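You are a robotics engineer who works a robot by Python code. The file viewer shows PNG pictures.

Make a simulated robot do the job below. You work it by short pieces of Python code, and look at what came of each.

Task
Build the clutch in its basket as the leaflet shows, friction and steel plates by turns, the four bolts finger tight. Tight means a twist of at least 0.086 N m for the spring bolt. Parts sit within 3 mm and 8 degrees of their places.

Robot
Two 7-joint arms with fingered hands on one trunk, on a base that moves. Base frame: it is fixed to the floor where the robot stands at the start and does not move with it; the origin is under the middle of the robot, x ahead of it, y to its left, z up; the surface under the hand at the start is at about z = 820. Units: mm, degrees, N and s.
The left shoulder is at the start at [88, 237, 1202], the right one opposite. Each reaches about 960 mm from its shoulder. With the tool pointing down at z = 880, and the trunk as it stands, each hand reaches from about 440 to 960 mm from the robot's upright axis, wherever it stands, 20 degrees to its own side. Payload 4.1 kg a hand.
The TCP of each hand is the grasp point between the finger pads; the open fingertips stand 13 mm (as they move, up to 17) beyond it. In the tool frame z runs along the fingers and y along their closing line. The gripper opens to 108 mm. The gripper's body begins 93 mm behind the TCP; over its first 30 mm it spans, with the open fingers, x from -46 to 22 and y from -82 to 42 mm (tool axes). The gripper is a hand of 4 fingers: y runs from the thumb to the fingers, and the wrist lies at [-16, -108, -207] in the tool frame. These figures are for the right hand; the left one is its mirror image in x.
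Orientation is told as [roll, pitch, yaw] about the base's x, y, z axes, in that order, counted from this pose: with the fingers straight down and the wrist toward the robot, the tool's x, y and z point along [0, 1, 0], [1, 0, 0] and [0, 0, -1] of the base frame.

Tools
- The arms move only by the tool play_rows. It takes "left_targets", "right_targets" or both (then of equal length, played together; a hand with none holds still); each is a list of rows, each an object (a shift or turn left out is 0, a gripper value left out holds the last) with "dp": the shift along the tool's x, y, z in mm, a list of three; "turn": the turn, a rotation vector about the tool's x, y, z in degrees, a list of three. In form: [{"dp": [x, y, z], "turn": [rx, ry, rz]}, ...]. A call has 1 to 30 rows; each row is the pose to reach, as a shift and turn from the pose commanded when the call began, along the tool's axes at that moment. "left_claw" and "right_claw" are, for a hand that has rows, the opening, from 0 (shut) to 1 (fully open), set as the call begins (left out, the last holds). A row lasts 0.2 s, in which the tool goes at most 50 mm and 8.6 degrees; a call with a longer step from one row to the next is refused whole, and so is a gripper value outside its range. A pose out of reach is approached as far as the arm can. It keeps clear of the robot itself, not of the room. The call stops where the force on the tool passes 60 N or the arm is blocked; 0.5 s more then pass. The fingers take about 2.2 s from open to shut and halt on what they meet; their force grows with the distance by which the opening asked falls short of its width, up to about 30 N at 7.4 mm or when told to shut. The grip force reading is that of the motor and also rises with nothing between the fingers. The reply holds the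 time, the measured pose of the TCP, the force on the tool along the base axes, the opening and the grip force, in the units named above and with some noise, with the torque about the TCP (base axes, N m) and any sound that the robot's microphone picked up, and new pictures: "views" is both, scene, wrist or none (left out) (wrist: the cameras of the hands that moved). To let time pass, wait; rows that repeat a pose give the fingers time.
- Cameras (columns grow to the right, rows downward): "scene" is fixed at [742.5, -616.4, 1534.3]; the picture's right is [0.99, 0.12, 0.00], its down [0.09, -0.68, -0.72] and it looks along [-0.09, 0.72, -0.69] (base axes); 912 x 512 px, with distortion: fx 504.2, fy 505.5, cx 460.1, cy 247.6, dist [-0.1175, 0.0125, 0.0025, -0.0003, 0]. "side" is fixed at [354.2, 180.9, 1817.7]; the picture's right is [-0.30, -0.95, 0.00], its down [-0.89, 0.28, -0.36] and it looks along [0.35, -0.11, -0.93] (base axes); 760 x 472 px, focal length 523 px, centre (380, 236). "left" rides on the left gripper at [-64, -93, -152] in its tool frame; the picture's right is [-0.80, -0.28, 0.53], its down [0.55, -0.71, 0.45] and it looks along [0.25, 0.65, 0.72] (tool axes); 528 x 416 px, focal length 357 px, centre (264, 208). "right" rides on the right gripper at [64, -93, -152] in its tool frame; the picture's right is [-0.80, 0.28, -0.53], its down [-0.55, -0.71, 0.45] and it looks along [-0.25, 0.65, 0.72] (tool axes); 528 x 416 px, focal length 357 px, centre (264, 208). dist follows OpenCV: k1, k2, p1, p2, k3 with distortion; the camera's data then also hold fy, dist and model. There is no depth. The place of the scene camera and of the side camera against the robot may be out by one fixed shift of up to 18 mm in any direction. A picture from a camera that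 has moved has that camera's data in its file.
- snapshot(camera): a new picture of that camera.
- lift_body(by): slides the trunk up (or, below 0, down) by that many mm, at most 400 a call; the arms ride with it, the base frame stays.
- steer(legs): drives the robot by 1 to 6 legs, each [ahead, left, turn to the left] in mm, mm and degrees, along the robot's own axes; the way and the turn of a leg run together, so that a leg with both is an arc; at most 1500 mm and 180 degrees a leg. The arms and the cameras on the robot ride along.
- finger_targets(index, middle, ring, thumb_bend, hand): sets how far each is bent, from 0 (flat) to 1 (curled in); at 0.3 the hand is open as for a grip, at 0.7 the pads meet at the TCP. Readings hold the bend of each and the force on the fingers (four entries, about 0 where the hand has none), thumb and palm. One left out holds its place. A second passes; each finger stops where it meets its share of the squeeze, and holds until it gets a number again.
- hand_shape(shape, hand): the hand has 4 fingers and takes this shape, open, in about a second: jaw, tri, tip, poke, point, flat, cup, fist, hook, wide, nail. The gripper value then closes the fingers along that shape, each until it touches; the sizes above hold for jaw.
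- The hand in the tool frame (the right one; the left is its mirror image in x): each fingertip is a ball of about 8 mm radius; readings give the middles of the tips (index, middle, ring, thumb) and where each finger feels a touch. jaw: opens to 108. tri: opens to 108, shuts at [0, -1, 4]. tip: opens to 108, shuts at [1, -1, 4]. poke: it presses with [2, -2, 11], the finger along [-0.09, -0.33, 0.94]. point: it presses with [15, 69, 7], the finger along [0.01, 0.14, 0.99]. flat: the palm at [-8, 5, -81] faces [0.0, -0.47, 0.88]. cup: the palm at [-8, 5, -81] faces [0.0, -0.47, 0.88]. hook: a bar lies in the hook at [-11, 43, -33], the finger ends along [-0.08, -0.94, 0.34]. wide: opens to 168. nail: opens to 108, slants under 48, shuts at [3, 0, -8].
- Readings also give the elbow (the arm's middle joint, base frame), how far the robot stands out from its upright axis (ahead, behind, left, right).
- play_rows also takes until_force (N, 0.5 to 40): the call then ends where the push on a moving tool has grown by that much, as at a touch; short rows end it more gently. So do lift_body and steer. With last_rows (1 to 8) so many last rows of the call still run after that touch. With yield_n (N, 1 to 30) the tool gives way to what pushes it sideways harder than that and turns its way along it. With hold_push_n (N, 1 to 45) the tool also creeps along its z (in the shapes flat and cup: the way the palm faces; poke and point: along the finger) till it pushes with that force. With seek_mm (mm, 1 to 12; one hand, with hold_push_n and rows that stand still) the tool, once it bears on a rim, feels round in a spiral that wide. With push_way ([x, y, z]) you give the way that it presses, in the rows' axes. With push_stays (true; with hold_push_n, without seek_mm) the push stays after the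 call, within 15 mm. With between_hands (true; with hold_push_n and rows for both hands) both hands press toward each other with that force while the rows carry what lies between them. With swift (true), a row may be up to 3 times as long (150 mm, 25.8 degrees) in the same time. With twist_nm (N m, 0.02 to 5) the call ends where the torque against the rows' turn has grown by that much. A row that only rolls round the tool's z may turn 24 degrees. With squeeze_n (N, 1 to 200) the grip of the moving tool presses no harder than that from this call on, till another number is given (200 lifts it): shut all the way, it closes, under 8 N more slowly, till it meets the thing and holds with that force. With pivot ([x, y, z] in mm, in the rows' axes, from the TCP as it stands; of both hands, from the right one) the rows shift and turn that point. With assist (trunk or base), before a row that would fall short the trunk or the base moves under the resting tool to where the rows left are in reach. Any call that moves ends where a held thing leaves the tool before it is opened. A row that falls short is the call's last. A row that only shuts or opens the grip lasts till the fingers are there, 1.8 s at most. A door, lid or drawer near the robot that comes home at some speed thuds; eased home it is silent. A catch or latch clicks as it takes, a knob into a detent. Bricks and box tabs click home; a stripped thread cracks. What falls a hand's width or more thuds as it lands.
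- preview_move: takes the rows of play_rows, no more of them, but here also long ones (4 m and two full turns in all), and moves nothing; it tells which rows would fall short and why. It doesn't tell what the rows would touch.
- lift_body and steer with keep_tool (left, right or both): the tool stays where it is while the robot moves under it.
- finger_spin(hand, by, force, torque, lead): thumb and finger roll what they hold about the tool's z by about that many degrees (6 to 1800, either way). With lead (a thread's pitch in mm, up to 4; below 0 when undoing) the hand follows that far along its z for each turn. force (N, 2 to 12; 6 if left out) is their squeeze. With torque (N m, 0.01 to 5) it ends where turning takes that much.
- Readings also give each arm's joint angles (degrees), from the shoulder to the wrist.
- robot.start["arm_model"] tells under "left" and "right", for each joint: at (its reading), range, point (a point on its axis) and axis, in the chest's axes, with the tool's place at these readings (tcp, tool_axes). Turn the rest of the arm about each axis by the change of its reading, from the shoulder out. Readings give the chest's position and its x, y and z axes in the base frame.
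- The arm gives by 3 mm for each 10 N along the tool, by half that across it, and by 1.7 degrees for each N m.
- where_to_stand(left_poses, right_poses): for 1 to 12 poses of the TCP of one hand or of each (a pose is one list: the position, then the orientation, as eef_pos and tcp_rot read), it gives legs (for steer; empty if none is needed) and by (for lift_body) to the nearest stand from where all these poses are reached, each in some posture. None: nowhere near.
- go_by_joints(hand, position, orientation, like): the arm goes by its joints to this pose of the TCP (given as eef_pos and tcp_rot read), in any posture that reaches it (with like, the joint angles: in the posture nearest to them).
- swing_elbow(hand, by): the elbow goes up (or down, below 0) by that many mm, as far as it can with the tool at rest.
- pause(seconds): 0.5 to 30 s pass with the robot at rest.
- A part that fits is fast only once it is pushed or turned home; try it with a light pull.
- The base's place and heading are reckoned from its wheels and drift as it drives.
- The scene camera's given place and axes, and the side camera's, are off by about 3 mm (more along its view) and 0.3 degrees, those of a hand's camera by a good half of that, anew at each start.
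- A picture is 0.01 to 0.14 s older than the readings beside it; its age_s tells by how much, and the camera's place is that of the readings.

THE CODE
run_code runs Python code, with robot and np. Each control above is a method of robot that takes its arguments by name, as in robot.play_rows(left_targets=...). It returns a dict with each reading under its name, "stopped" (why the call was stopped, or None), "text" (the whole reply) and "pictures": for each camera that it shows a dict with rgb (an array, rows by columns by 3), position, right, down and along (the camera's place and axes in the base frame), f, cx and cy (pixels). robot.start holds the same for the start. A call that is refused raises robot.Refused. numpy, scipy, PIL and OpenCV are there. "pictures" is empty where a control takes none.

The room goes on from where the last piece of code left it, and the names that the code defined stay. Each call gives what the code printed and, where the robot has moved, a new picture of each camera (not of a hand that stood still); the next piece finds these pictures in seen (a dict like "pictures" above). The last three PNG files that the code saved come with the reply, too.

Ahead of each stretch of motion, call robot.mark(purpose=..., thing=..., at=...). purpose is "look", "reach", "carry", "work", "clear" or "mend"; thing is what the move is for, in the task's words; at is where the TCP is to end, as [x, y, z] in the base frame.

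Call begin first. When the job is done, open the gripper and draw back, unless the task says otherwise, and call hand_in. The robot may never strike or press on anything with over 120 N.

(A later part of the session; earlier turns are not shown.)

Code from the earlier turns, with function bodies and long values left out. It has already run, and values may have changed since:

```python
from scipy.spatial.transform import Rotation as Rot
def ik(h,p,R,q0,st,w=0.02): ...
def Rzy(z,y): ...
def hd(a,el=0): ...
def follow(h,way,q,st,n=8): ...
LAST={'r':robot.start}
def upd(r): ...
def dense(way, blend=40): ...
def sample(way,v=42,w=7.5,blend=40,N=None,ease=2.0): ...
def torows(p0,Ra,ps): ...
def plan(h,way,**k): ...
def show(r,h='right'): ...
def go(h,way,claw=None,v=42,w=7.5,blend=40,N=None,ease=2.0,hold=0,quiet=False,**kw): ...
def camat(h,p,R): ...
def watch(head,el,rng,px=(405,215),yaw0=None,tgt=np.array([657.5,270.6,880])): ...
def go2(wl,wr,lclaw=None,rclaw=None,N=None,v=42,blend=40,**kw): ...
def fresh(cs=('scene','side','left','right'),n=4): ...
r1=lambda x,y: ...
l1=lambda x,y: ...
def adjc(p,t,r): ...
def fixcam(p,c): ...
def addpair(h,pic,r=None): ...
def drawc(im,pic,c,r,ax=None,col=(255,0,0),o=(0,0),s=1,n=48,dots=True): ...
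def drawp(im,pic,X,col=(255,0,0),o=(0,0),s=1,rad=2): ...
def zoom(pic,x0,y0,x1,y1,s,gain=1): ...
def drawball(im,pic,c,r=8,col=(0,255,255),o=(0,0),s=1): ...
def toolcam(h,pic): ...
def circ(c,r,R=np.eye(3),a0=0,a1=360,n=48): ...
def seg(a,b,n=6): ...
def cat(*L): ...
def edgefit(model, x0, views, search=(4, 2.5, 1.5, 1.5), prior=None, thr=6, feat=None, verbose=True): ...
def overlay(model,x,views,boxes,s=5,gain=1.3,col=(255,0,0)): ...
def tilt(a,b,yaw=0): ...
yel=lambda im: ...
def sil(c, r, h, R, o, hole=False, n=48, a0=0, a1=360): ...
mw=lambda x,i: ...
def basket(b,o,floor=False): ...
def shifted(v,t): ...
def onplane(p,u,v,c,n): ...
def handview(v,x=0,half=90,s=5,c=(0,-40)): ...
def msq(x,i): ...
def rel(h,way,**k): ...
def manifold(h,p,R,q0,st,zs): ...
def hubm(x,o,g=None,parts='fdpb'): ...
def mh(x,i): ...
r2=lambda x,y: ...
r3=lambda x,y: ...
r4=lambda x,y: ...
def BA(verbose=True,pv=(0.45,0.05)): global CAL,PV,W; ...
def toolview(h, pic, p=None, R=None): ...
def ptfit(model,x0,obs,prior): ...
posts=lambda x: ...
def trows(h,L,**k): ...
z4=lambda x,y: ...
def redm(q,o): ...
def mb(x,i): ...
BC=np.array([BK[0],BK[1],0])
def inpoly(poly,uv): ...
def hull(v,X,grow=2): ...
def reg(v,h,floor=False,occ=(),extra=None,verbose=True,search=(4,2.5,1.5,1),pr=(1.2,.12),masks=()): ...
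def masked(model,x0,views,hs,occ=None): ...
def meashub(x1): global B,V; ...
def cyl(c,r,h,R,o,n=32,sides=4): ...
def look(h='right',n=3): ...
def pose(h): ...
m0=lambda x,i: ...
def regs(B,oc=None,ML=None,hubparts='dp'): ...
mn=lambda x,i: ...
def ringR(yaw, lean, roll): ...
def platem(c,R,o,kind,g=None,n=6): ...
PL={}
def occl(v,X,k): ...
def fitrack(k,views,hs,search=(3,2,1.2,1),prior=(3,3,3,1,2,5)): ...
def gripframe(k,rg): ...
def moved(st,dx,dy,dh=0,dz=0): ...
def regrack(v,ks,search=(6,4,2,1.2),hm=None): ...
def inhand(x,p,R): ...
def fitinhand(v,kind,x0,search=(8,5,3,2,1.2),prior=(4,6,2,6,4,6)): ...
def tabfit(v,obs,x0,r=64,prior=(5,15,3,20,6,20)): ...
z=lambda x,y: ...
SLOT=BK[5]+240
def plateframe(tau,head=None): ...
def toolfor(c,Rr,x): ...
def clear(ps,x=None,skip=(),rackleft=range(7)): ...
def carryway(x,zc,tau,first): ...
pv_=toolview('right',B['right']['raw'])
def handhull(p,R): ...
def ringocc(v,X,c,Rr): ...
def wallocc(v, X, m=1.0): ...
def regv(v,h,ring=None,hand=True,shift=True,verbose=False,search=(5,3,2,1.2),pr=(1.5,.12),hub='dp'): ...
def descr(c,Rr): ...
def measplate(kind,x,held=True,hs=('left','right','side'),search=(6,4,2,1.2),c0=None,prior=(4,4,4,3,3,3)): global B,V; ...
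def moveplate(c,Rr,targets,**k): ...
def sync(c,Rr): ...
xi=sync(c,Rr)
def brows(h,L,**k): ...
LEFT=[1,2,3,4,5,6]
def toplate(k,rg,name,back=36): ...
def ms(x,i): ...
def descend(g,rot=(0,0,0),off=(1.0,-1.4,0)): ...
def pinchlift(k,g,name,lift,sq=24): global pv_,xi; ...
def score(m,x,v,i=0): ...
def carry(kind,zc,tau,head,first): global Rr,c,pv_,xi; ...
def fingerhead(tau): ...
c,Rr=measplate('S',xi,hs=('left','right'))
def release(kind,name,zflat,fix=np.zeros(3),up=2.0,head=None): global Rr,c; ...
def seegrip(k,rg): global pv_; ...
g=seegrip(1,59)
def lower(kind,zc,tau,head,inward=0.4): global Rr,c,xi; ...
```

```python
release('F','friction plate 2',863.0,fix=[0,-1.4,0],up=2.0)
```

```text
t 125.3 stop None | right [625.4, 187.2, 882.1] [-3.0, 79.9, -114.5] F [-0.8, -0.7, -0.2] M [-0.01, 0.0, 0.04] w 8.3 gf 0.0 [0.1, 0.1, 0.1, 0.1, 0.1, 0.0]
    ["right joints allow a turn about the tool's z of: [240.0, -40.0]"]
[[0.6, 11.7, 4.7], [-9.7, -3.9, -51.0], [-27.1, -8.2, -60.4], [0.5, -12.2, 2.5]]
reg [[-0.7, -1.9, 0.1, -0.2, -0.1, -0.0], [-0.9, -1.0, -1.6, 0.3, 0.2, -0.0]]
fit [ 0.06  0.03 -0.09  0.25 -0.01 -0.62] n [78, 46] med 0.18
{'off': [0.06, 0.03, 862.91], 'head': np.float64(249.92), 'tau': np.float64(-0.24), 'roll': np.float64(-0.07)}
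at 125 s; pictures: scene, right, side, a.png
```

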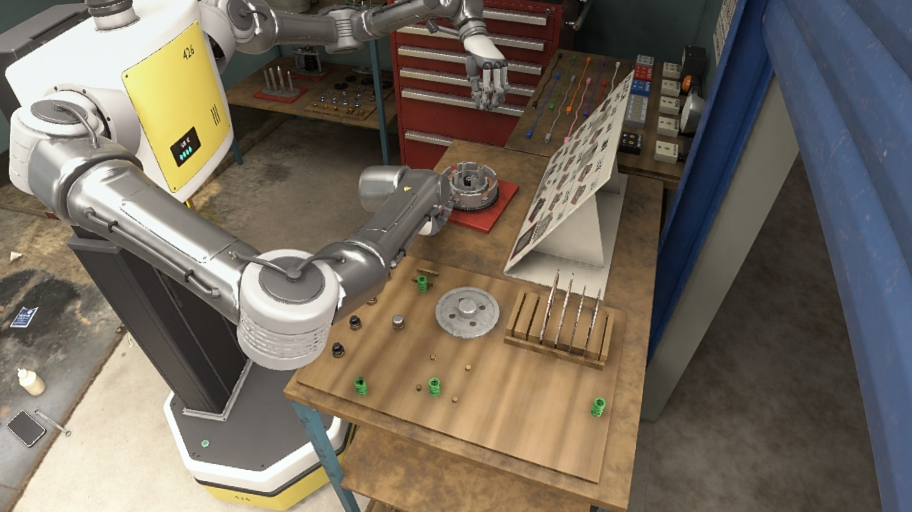

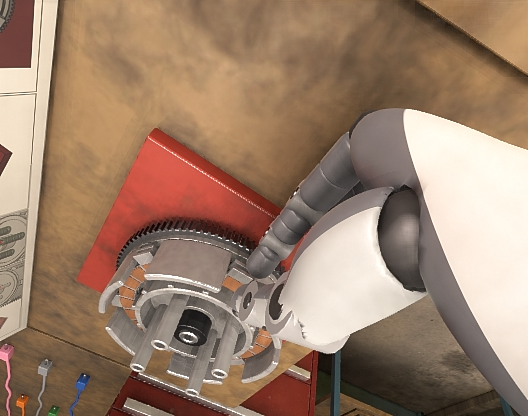

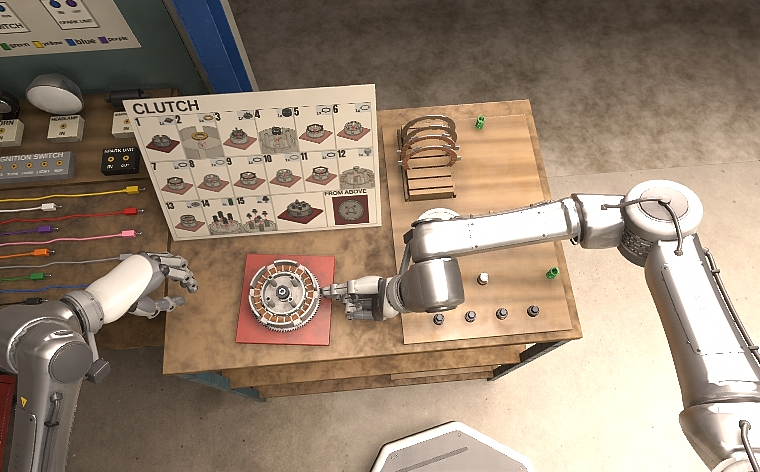

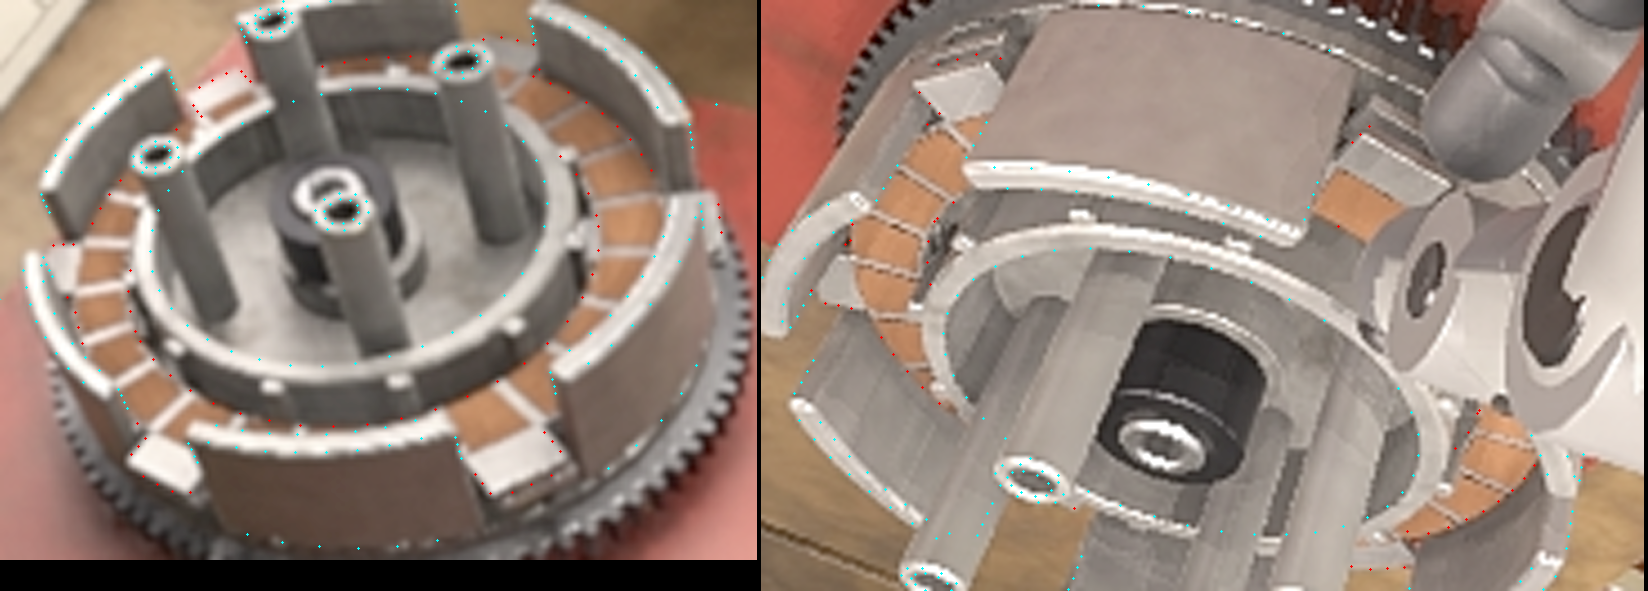

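```python
g=toplate(5,51.6,'steel plate 2')
assert np.abs(g[:2]).max()<6
r=descend(g,off=(1.2,-1.2,0.3)); g=seegrip(5,51.6)
```

```text
18 {'hand-leaflet': 66, 'hand-rack': 27, 'hand-table': 43, 'hand-lefthand': 193, 'hand-posts': 60}
every row is in reach
t 129.4 stop None | right [892.7, -112.8, 976.9] [6.9, 0.0, -12.6] F [0.2, 0.6, -0.1] M [-0.03, -0.01, 0.02] w 8.3 gf 0.0 [0.0, 0.0, 0.1, 0.0, 0.0, 0.1]
    ["right joints allow a turn about the tool's z of: [70.0, -30.0]"]
[[0.6, 11.7, 4.7], [-9.7, -3.9, -51.0], [-27.1, -8.2, -60.4], [0.5, -12.2, 2.5]] [89.1, 46.4, -89.6, 63.2, -103.8, 51.5, -120.4] [519.1, -327.8, 1265.2]
fit [ 0.08  1.43  0.36  0.05 -0.18  0.11] n [226] med 0.2
grip point in tool [ 0.22034797 -0.68528575 36.57741212] rot [0.0377499  0.24881036 0.07487774]
t 130.9 stop None | right [894.5, -107.5, 939.8] [6.9, -0.2, -12.8] F [0.1, -0.4, 0.3] M [-0.01, -0.03, -0.01] w 8.3 gf 0.1 [0.0, 0.0, 0.0, 0.0, 0.1, 0.0]
    ["right joints allow a turn about the tool's z of: [70.0, -30.0]"]
fit [ 0.25  2.13 -0.11  0.18 -0.31  0.16] n [201] med 0.28
grip point in tool [ 0.05697006 -2.13088862  0.45097693] rot [ 0.16396293  0.210126   -0.01559045]
at 131 s; pictures: scene, right, side, a.png
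```

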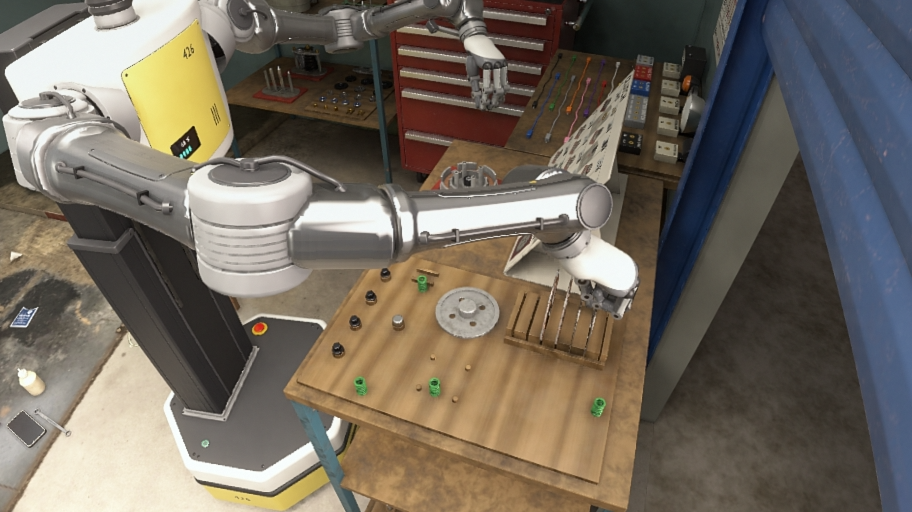

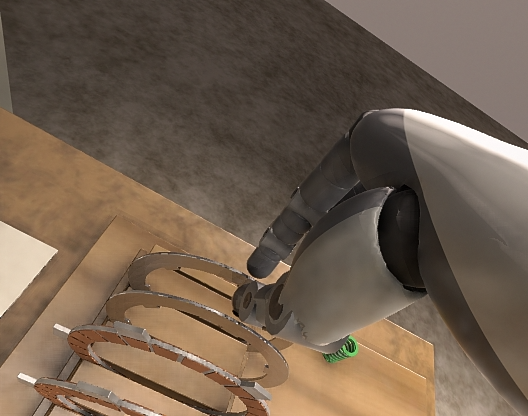

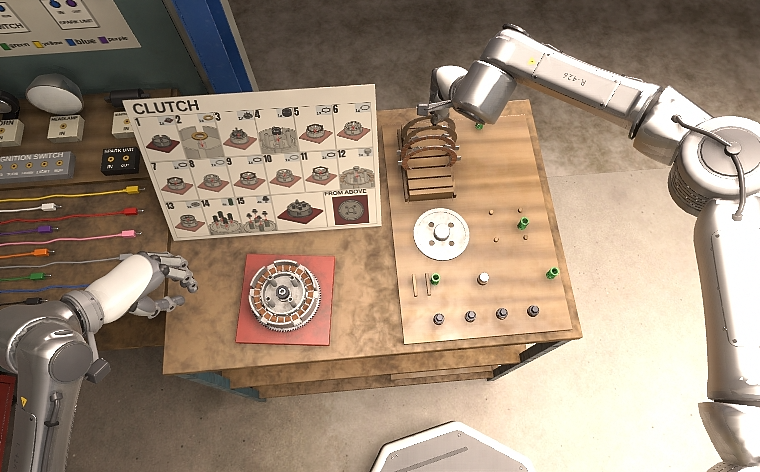

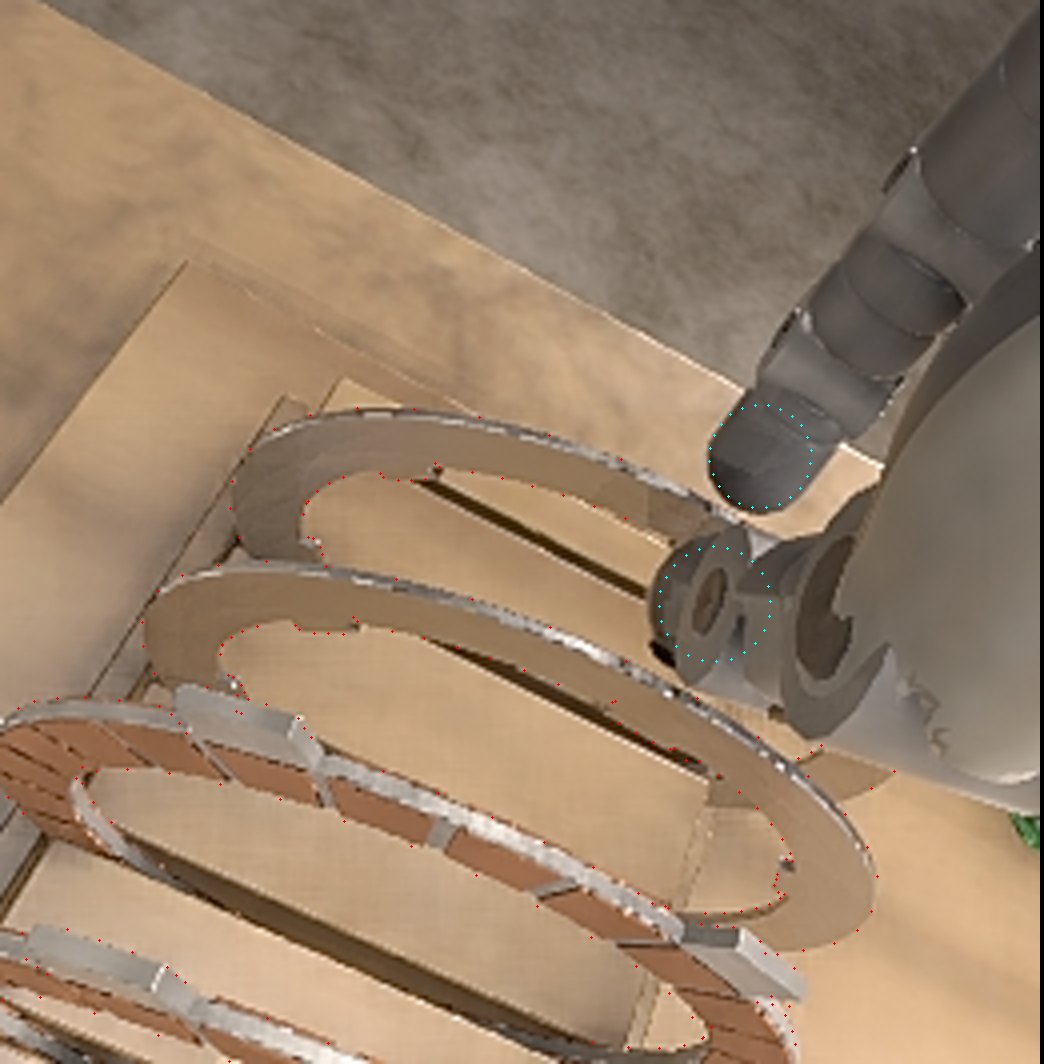

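```python
pinchlift(5,g,'steel plate 2',128)
assert abs(xi[3])<10 and abs(xi[4])<8 and LAST['r']['right_finger forces'][0]>10
BIAS=np.array([0.5,3,3]); carry('S',897,11.5,250.8,[765,-122,1070])
```

```text
t 132.0 stop None | right [894.0, -108.5, 940.3] [6.9, -0.2, -12.8] F [-0.1, 0.0, 0.7] M [0.0, -0.03, 0.0] w 0.0 gf 23.6 [18.1, 0.0, 0.0, 0.0, 17.8, 0.0]
    ["right joints allow a turn about the tool's z of: [70.0, -30.0]"]
[[2.4, 4.9, 4.1], [-9.7, -3.7, -54.1], [-27.0, -8.1, -62.2], [0.9, -7.4, 1.4]]
t 134.3 stop None | right [891.5, -109.2, 1067.9] [6.9, -0.2, -12.8] F [0.2, -0.8, -0.5] M [0.02, 0.01, -0.02] w 0.0 gf 23.9 [22.3, 0.0, 0.1, 0.0, 22.4, 0.1]
    ["right joints allow a turn about the tool's z of: [70.0, -30.0]"]
[[2.4, 4.9, 4.1], [-9.8, -3.3, -63.9], [-27.8, -3.8, -71.5], [0.4, -6.1, 2.2]]
in hand [ 0.81 -4.38 55.35  4.14 -1.27 -1.06] 32.368904847646945
20 {'hand-leaflet': 109, 'hand-rack': 114, 'hand-table': 60, 'hand-lefthand': 148, 'hand-posts': 23, 'ring-leaflet': 57, 'ring-rack': 11, 'ring-table': 67, 'ring-lefthand': 68, 'ring-posts': 21}
every row is in reach
t 139.0 stop None | right [634.8, 219.7, 912.4] [-3.7, 74.3, -113.9] F [-0.5, -0.2, -1.1] M [-0.02, -0.02, 0.01] w 0.0 gf 24.1 [22.7, 0.0, 0.1, 0.0, 22.1, 0.1]
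    ["right joints allow a turn about the tool's z of: [230.0, -50.0]"]
[537.6, -254.6, 1166.5]
fit [ 0.84 -3.17 55.47  3.09 -2.67 -1.48] n [85] med 0.12
reg [[-0.5, -2.6, -0.3, -0.2, -0.0, 0.1], [-0.4, -0.6, -0.1, 0.1, 0.4, -0.1]]
fit [-1.16 -1.64  0.3  -0.54 -0.15 -2.35] n [120, 86] med 0.18
{'off': [-1.6, 0.88, 899.29], 'head': np.float64(250.2), 'tau': np.float64(13.0), 'roll': np.float64(-0.0)}
at 139 s; pictures: scene, right, side, a.png
```

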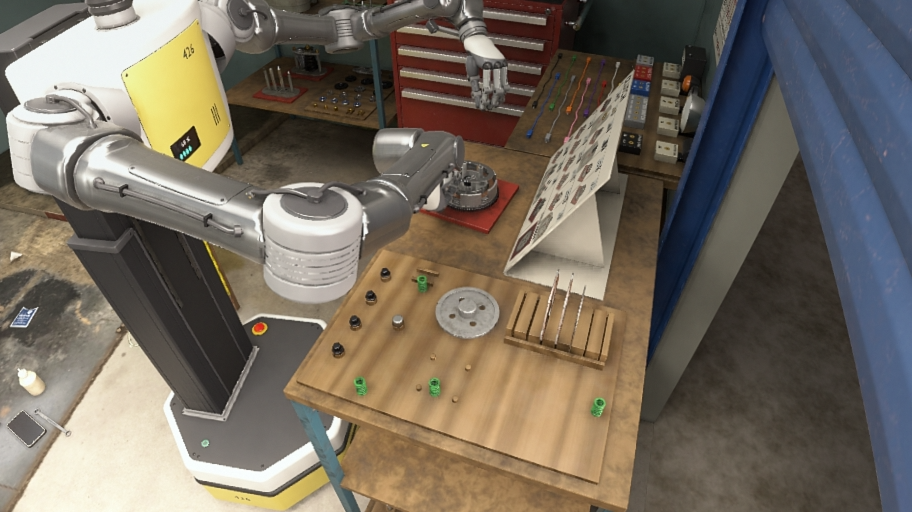

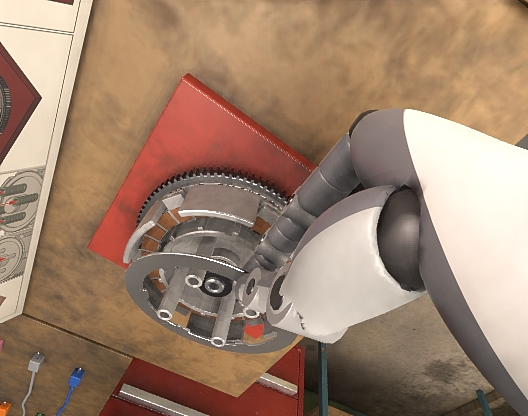

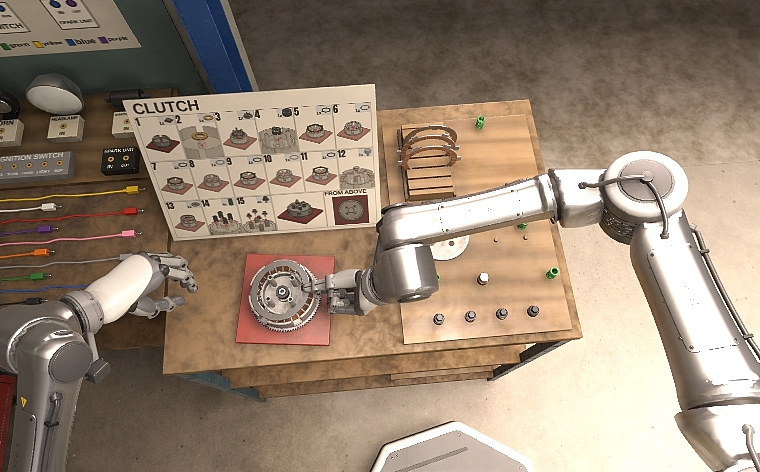

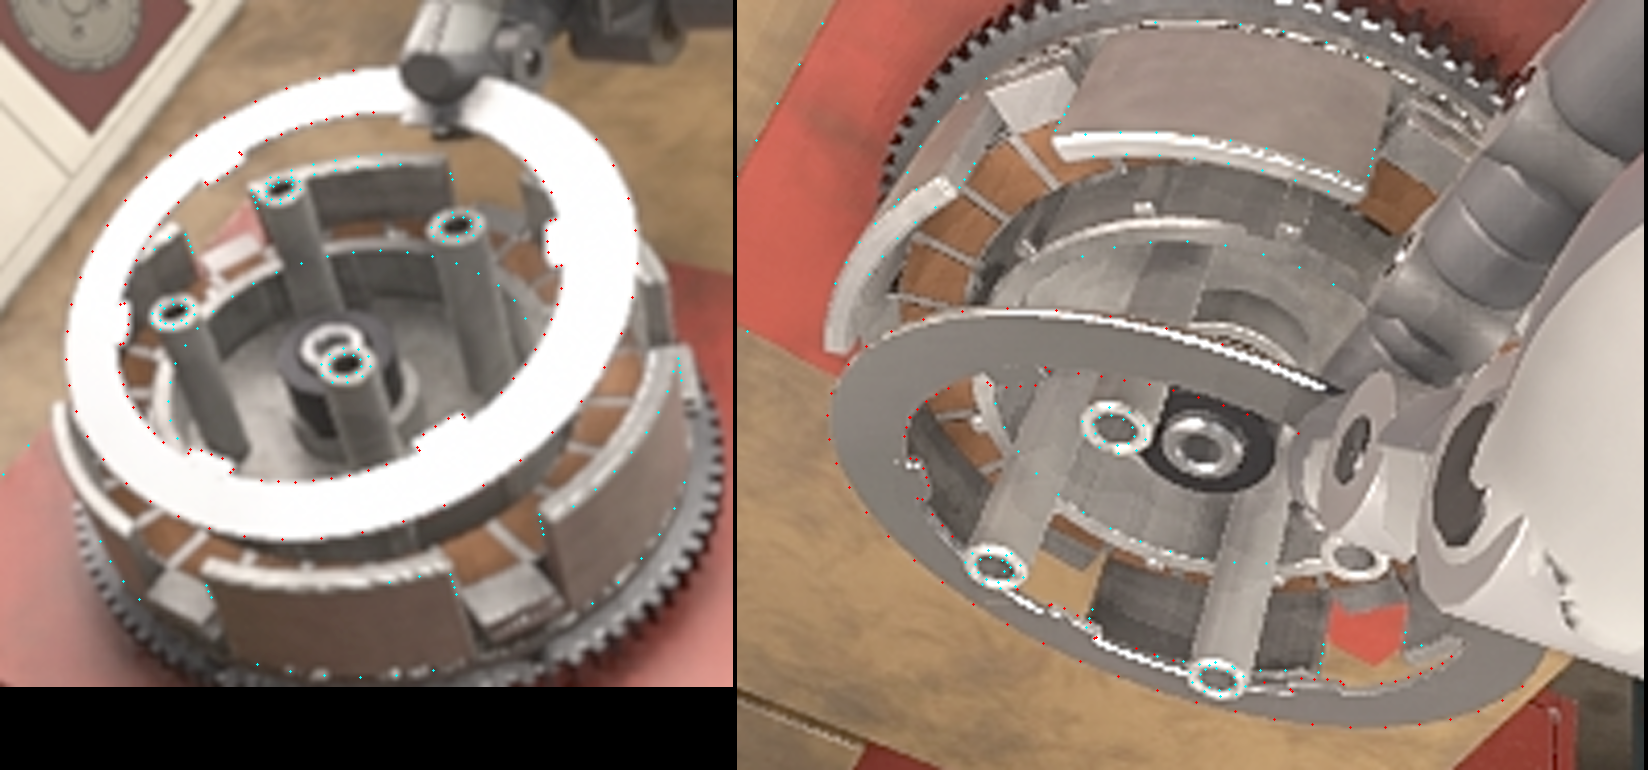

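```python
fh=fingerhead(11.5); print(fh)
lower('S',877.3,11.5,float(np.clip(fh,250.3,253)),inward=0.7)
```

```text
249.69999999999987
t 140.9 stop None | right [636.3, 219.9, 888.0] [-3.0, 75.7, -113.2] F [-0.8, -0.6, -0.1] M [0.02, 0.0, -0.04] w 0.0 gf 24.1 [22.6, 0.0, 0.1, 0.0, 22.1, 0.1]
    ["right joints allow a turn about the tool's z of: [230.0, -50.0]"]
reg [[-1.2, -3.1, 0.6, -0.1, -0.0, 0.2], [-0.2, -0.7, -1.0, 0.1, 0.2, 0.1]]
fit [ 0.54 -0.21 -0.29  0.34 -0.19  0.17] n [99, 53] med 0.14
{'off': [0.8, 1.13, 876.56], 'head': np.float64(250.32), 'tau': np.float64(11.26), 'roll': np.float64(0.35)}
at 141 s; pictures: scene, right, side, a.png
```

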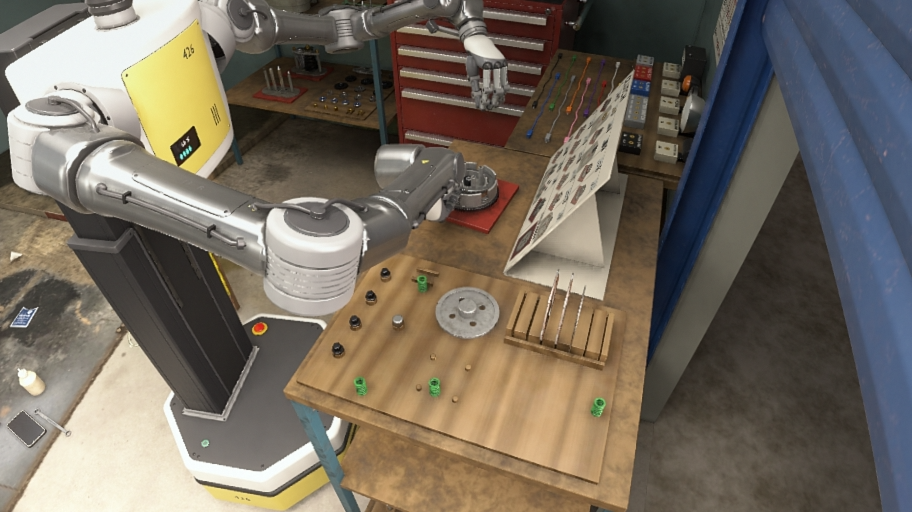

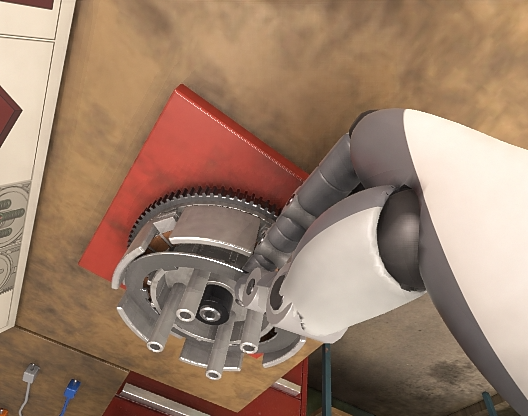

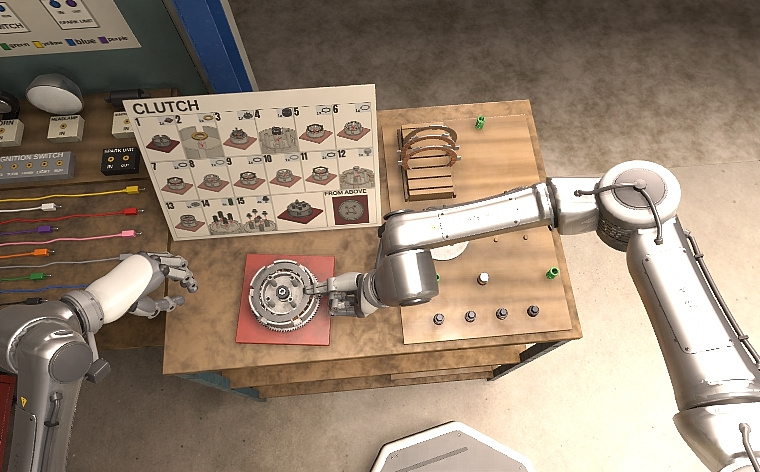

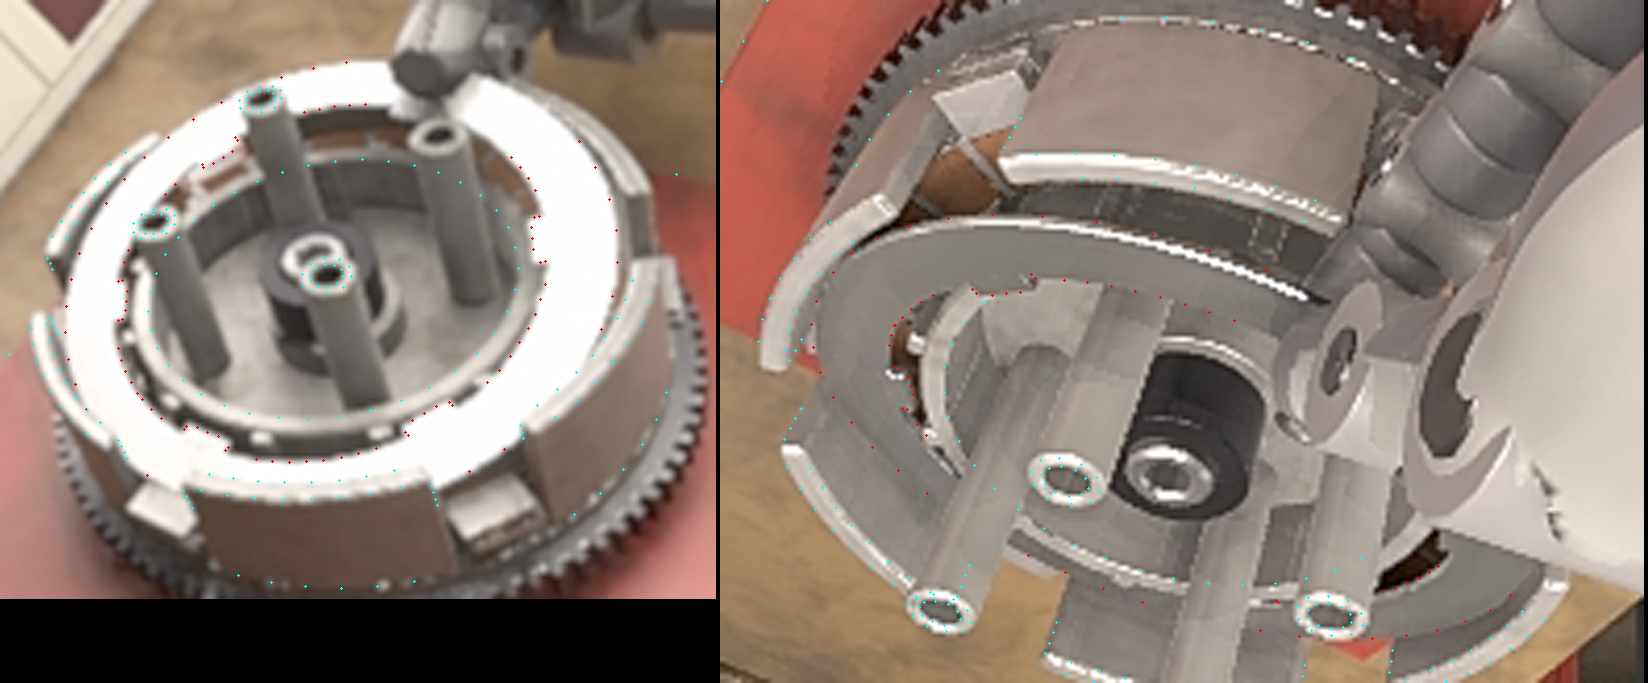

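```python
release('S','steel plate 2',865.2,fix=[-.8,-.8,0],up=1.8)
```

```text
t 143.0 stop None | right [626.3, 192.2, 891.7] [-3.0, 75.8, -113.1] F [-0.1, 0.1, 0.4] M [0.04, -0.01, -0.01] w 4.7 gf 0.1 [0.0, 0.0, 0.1, 0.0, 0.1, 0.1]
    ["right joints allow a turn about the tool's z of: [240.0, -50.0]"]
[[1.2, 9.1, 3.2], [-9.4, -3.2, -52.4], [-26.9, -8.6, -60.6], [0.2, -11.7, 2.8]]
reg [[-0.1, -2.6, 0.8, -0.1, 0.0, -0.0], [-0.4, -2.0, -2.3, 0.4, 0.2, 0.1]]
fit [-1.04 -0.76  0.16 -0.06  0.24 -1.4 ] n [71, 34] med 0.18
{'off': [-1.04, -0.76, 865.36], 'head': np.float64(249.14), 'tau': np.float64(0.13), 'roll': np.float64(-0.21)}
at 143 s; pictures: scene, right, side, a.png
```

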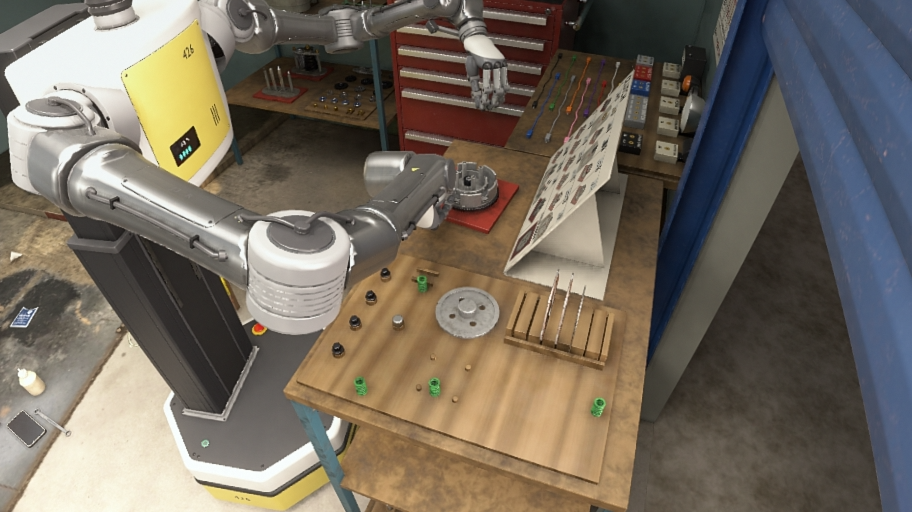

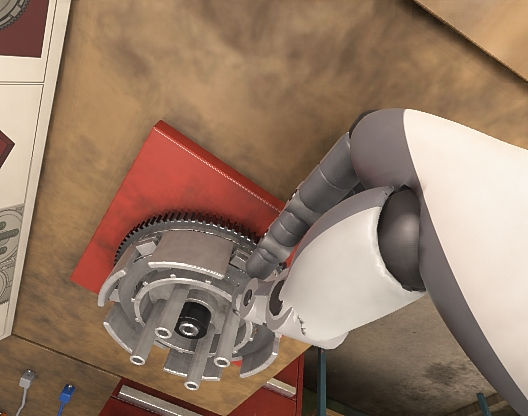

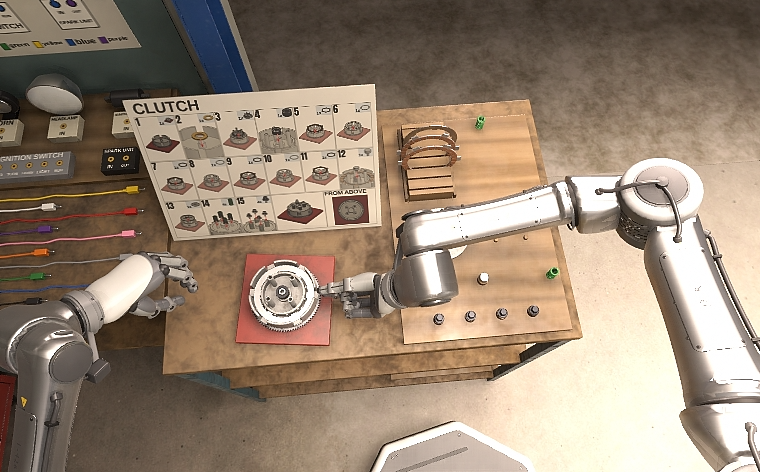

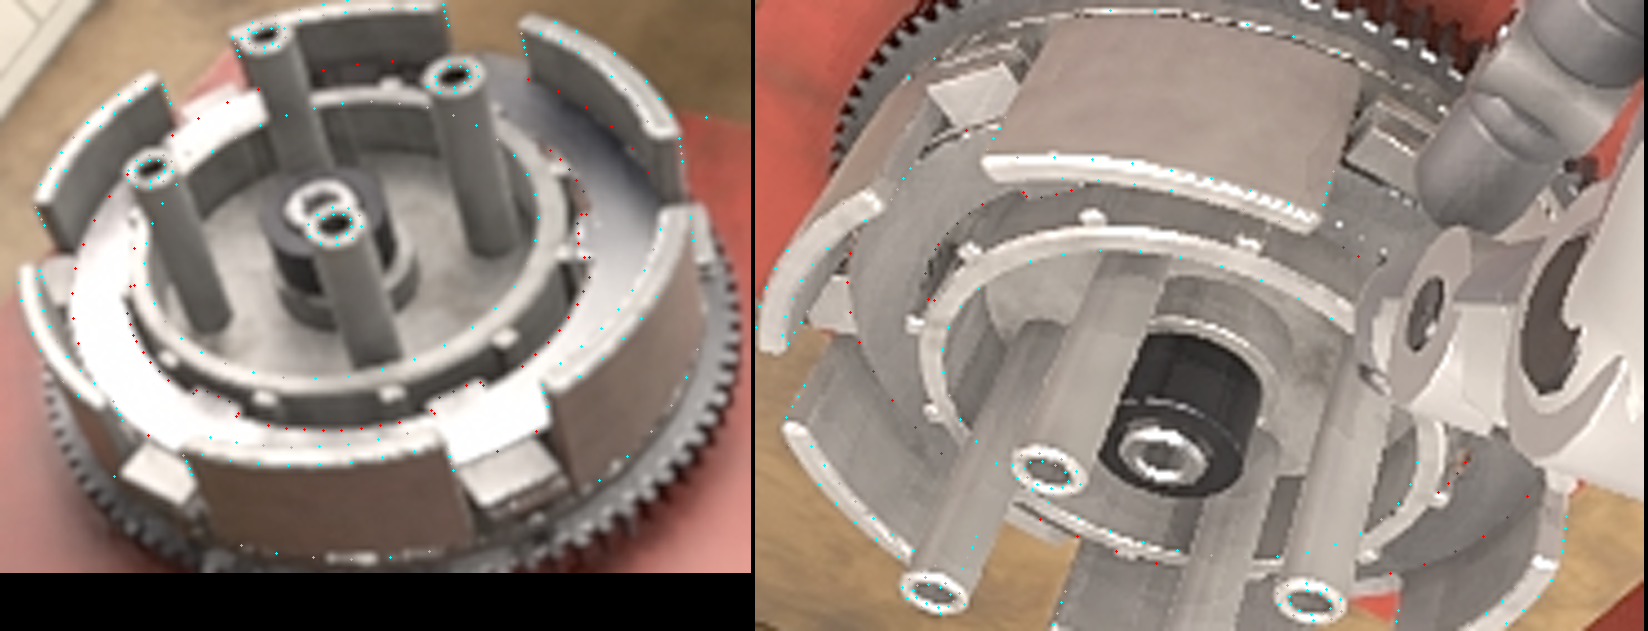

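```python
g=toplate(2,59.3,'friction plate 3')
assert np.abs(g[:2]).max()<6
r=descend(g,off=(1.0,-0.6,0.8)); g=seegrip(2,59.3)
```

```text
16 {'hand-leaflet': 95, 'hand-rack': 32, 'hand-table': 56, 'hand-lefthand': 185, 'hand-posts': 55}
every row is in reach
t 147.2 stop None | right [812.8, -129.1, 971.5] [29.9, 0.2, -13.0] F [0.0, -0.5, 0.3] M [0.01, 0.01, 0.01] w 8.1 gf 0.1 [0.1, 0.0, 0.1, 0.1, 0.0, 0.0]
    ["right joints allow a turn about the tool's z of: [140.0, -10.0]"]
[[1.0, 11.0, 3.2], [-8.6, -3.8, -50.5], [-26.9, -8.6, -60.6], [0.3, -12.1, 2.5]] [86.9, 63.9, -96.7, 87.0, -104.4, 27.6, -100.7] [452.0, -424.2, 1283.4]
fit [ 0.29  1.33 -0.35  0.07  0.01  0.2 ] n [157] med 0.23
grip point in tool [ 3.55820989  1.14936684 36.41515348] rot [-0.24769166 -0.10293239 -0.2104113 ]
t 148.7 stop None | right [820.9, -107.5, 941.5] [29.9, 0.2, -13.0] F [-0.5, 0.4, 1.1] M [-0.02, 0.0, -0.02] w 8.1 gf 0.0 [0.1, 0.0, 0.0, 0.1, 0.1, 0.1]
    ["right joints allow a turn about the tool's z of: [140.0, -10.0]"]
fit [ 0.43  1.16 -0.27 -0.05  0.08  0.29] n [115] med 0.25
grip point in tool [-0.37364127 -0.64279458 -0.9501041 ] rot [-0.23261999 -0.15865977 -0.22670065]
at 149 s; pictures: scene, right, side, a.png
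```

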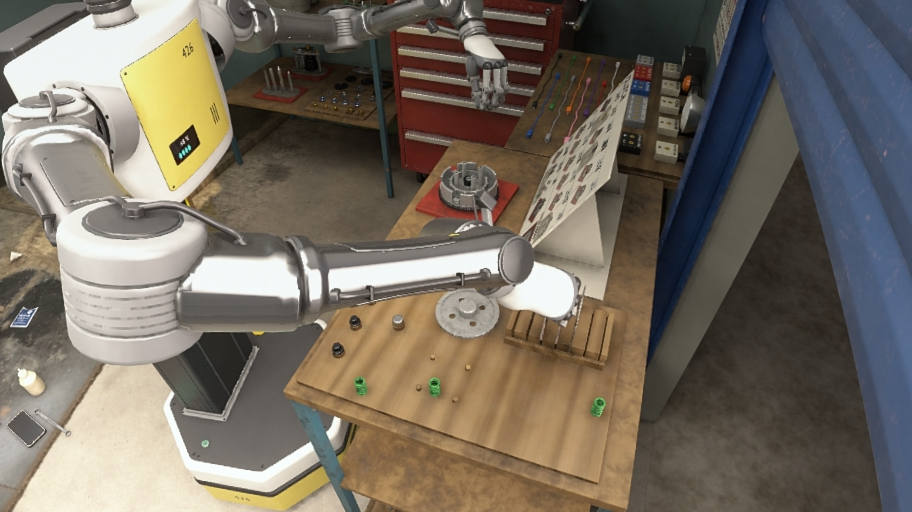

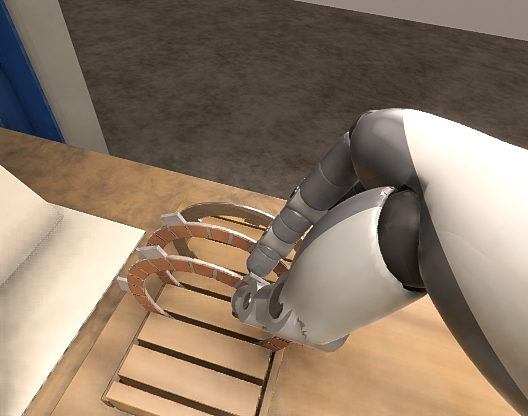

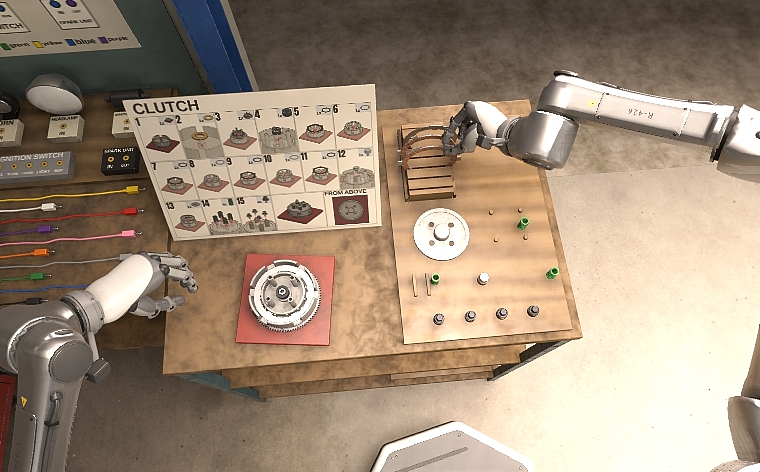

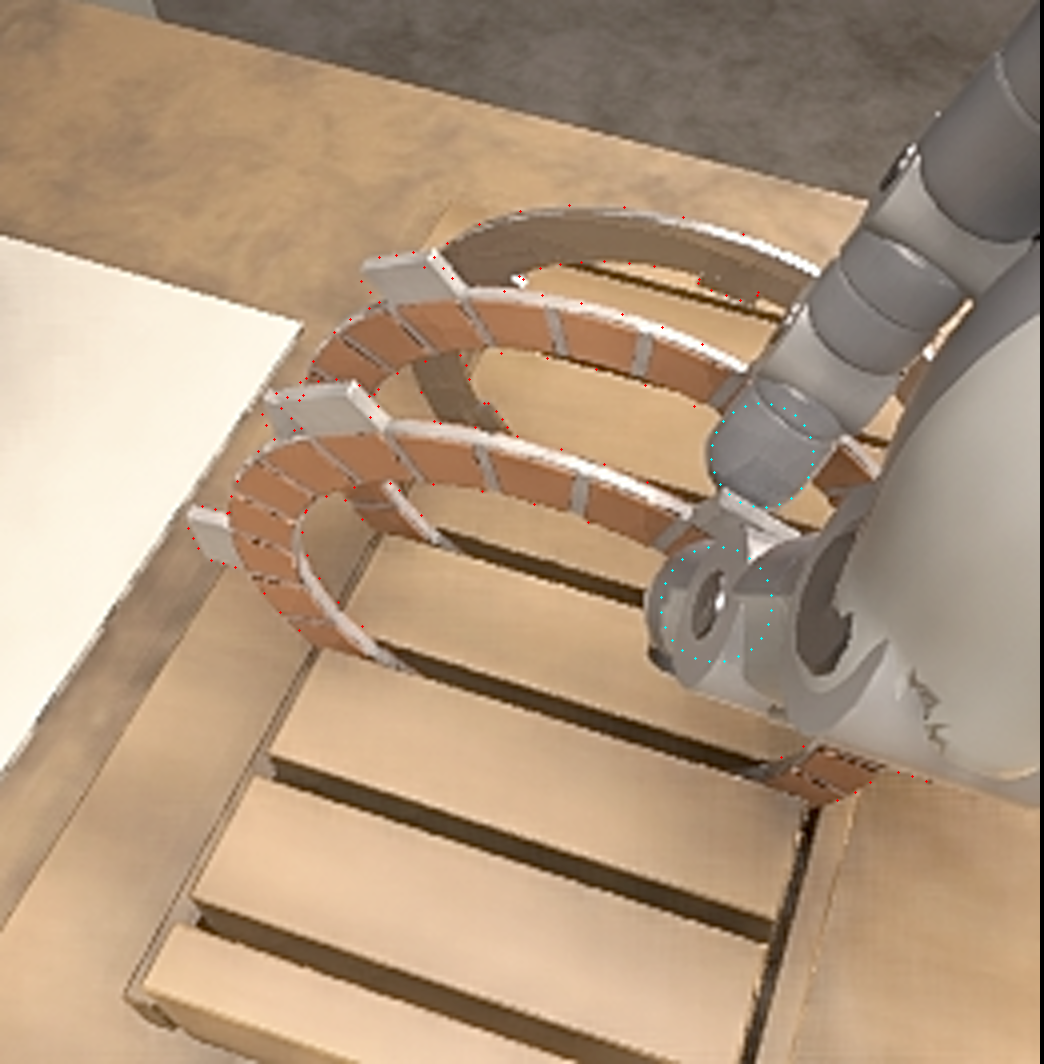

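```python
import inspect
def pinchlift(k,g,name,lift,sq=24):
    global pv_,xi
    d=np.clip(np.array(g)-[1.0,-0.9,0],-1.2,1.2)
    r=trows('right',[d,d,d],claw=0,squeeze_n=sq); print(r['right_fingertips'])
    robot.mark(purpose='carry',thing=name,at=[635,212,885])
    zs=[3,10,20,32,45] if lift<60 else [3,10,21,36,58,84,106,lift-5,lift]
    r=brows('right',[[0,0,z_] for z_ in zs]); print(r['right_fingertips'])
    LEFT.remove(k); PL.pop(k)
    pv_=look(); kind='F' if k<4 else 'S'; best=None; rg=(63 if kind=='F' else 55)
    for tx in (2,6,10):
        for ry in ((-7,-4,-1) if kind=='F' else (-2,1)):
            Rr=Rot.from_rotvec(np.radians([tx,ry,0])).as_matrix(); x0=np.r_[np.array([1,-1.2,3.7])+Rr@[0,0,rg-3.7],tx,ry,0]
            p,R=pose('right'); m0=lambda x,i:platem(*inhand(x,p,R),pv_['position'],kind,n=8); m=masked(m0,x0,[pv_],['right'])
            x=edgefit(m,x0,[pv_],search=(6,4,2,1.2),prior=(3,3,1.5,3,3,3),verbose=False); sc_=score(m,x,pv_)
            if best is None or sc_>best[0]: best=(sc_,x,m)
    xi=best[1]; print('in hand',xi.round(2),best[0])
pinchlift(2,g,'friction plate 3',45)
assert abs(xi[3])<10 and abs(xi[4])<8 and LAST['r']['right_finger forces'][0]>10
BIAS=np.array([1.2,3,1]); carry('F',893,7.5,SLOT,[738,-103,1004])
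```

```text
t 149.8 stop None | right [820.4, -110.6, 941.8] [29.9, 0.2, -13.0] F [0.9, 0.4, -0.3] M [-0.03, 0.0, -0.06] w 1.0 gf 24.1 [22.4, 0.0, 0.0, 0.0, 22.2, 0.0]
    ["right joints allow a turn about the tool's z of: [140.0, -10.0]"]
[[2.5, 6.0, 3.8], [-9.2, -4.3, -55.5], [-26.3, -8.1, -62.5], [1.1, -6.0, 3.1]]
t 151.3 stop None | right [821.6, -110.4, 986.7] [29.8, 0.2, -13.0] F [-0.4, -0.4, 0.0] M [0.01, 0.01, 0.0] w 0.0 gf 24.3 [22.5, 0.0, 0.1, 0.1, 22.5, 0.0]
    ["right joints allow a turn about the tool's z of: [140.0, -10.0]"]
[[2.5, 6.0, 3.8], [-8.3, -2.7, -63.5], [-28.7, -4.8, -71.2], [1.1, -6.0, 3.1]]
in hand [-1.62 -2.62 62.88  3.05 -2.56 -0.76] 36.13806283598603
19 {'hand-leaflet': 101, 'hand-rack': 45, 'hand-table': 48, 'hand-lefthand': 158, 'hand-posts': 30, 'ring-leaflet': 44, 'ring-rack': 42, 'ring-table': 13, 'ring-lefthand': 69, 'ring-posts': 20}
every row is in reach
t 156.5 stop None | right [632.3, 211.6, 902.4] [-1.9, 79.6, -114.0] F [0.2, -0.4, 0.1] M [0.01, 0.0, 0.01] w 0.0 gf 24.2 [22.7, 0.1, 0.1, 0.0, 22.5, 0.0]
    ["right joints allow a turn about the tool's z of: [230.0, -40.0]"]
[531.5, -271.5, 1143.5]
fit [ 0.03 -1.37 65.25  1.15 -1.67 -0.74] n [92] med 0.25
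reg [[-0.4, -2.5, -0.7, -0.2, -0.1, -0.0], [-0.8, -0.7, -2.5, 0.2, 0.1, -0.0]]
fit [-1.05 -3.79  0.36  0.82 -0.41 -0.87] n [119, 99] med 0.31
{'off': [1.2, 0.25, 892.22], 'head': np.float64(248.68), 'tau': np.float64(8.27), 'roll': np.float64(-0.11)}
at 157 s; pictures: scene, right, side, a.png
```

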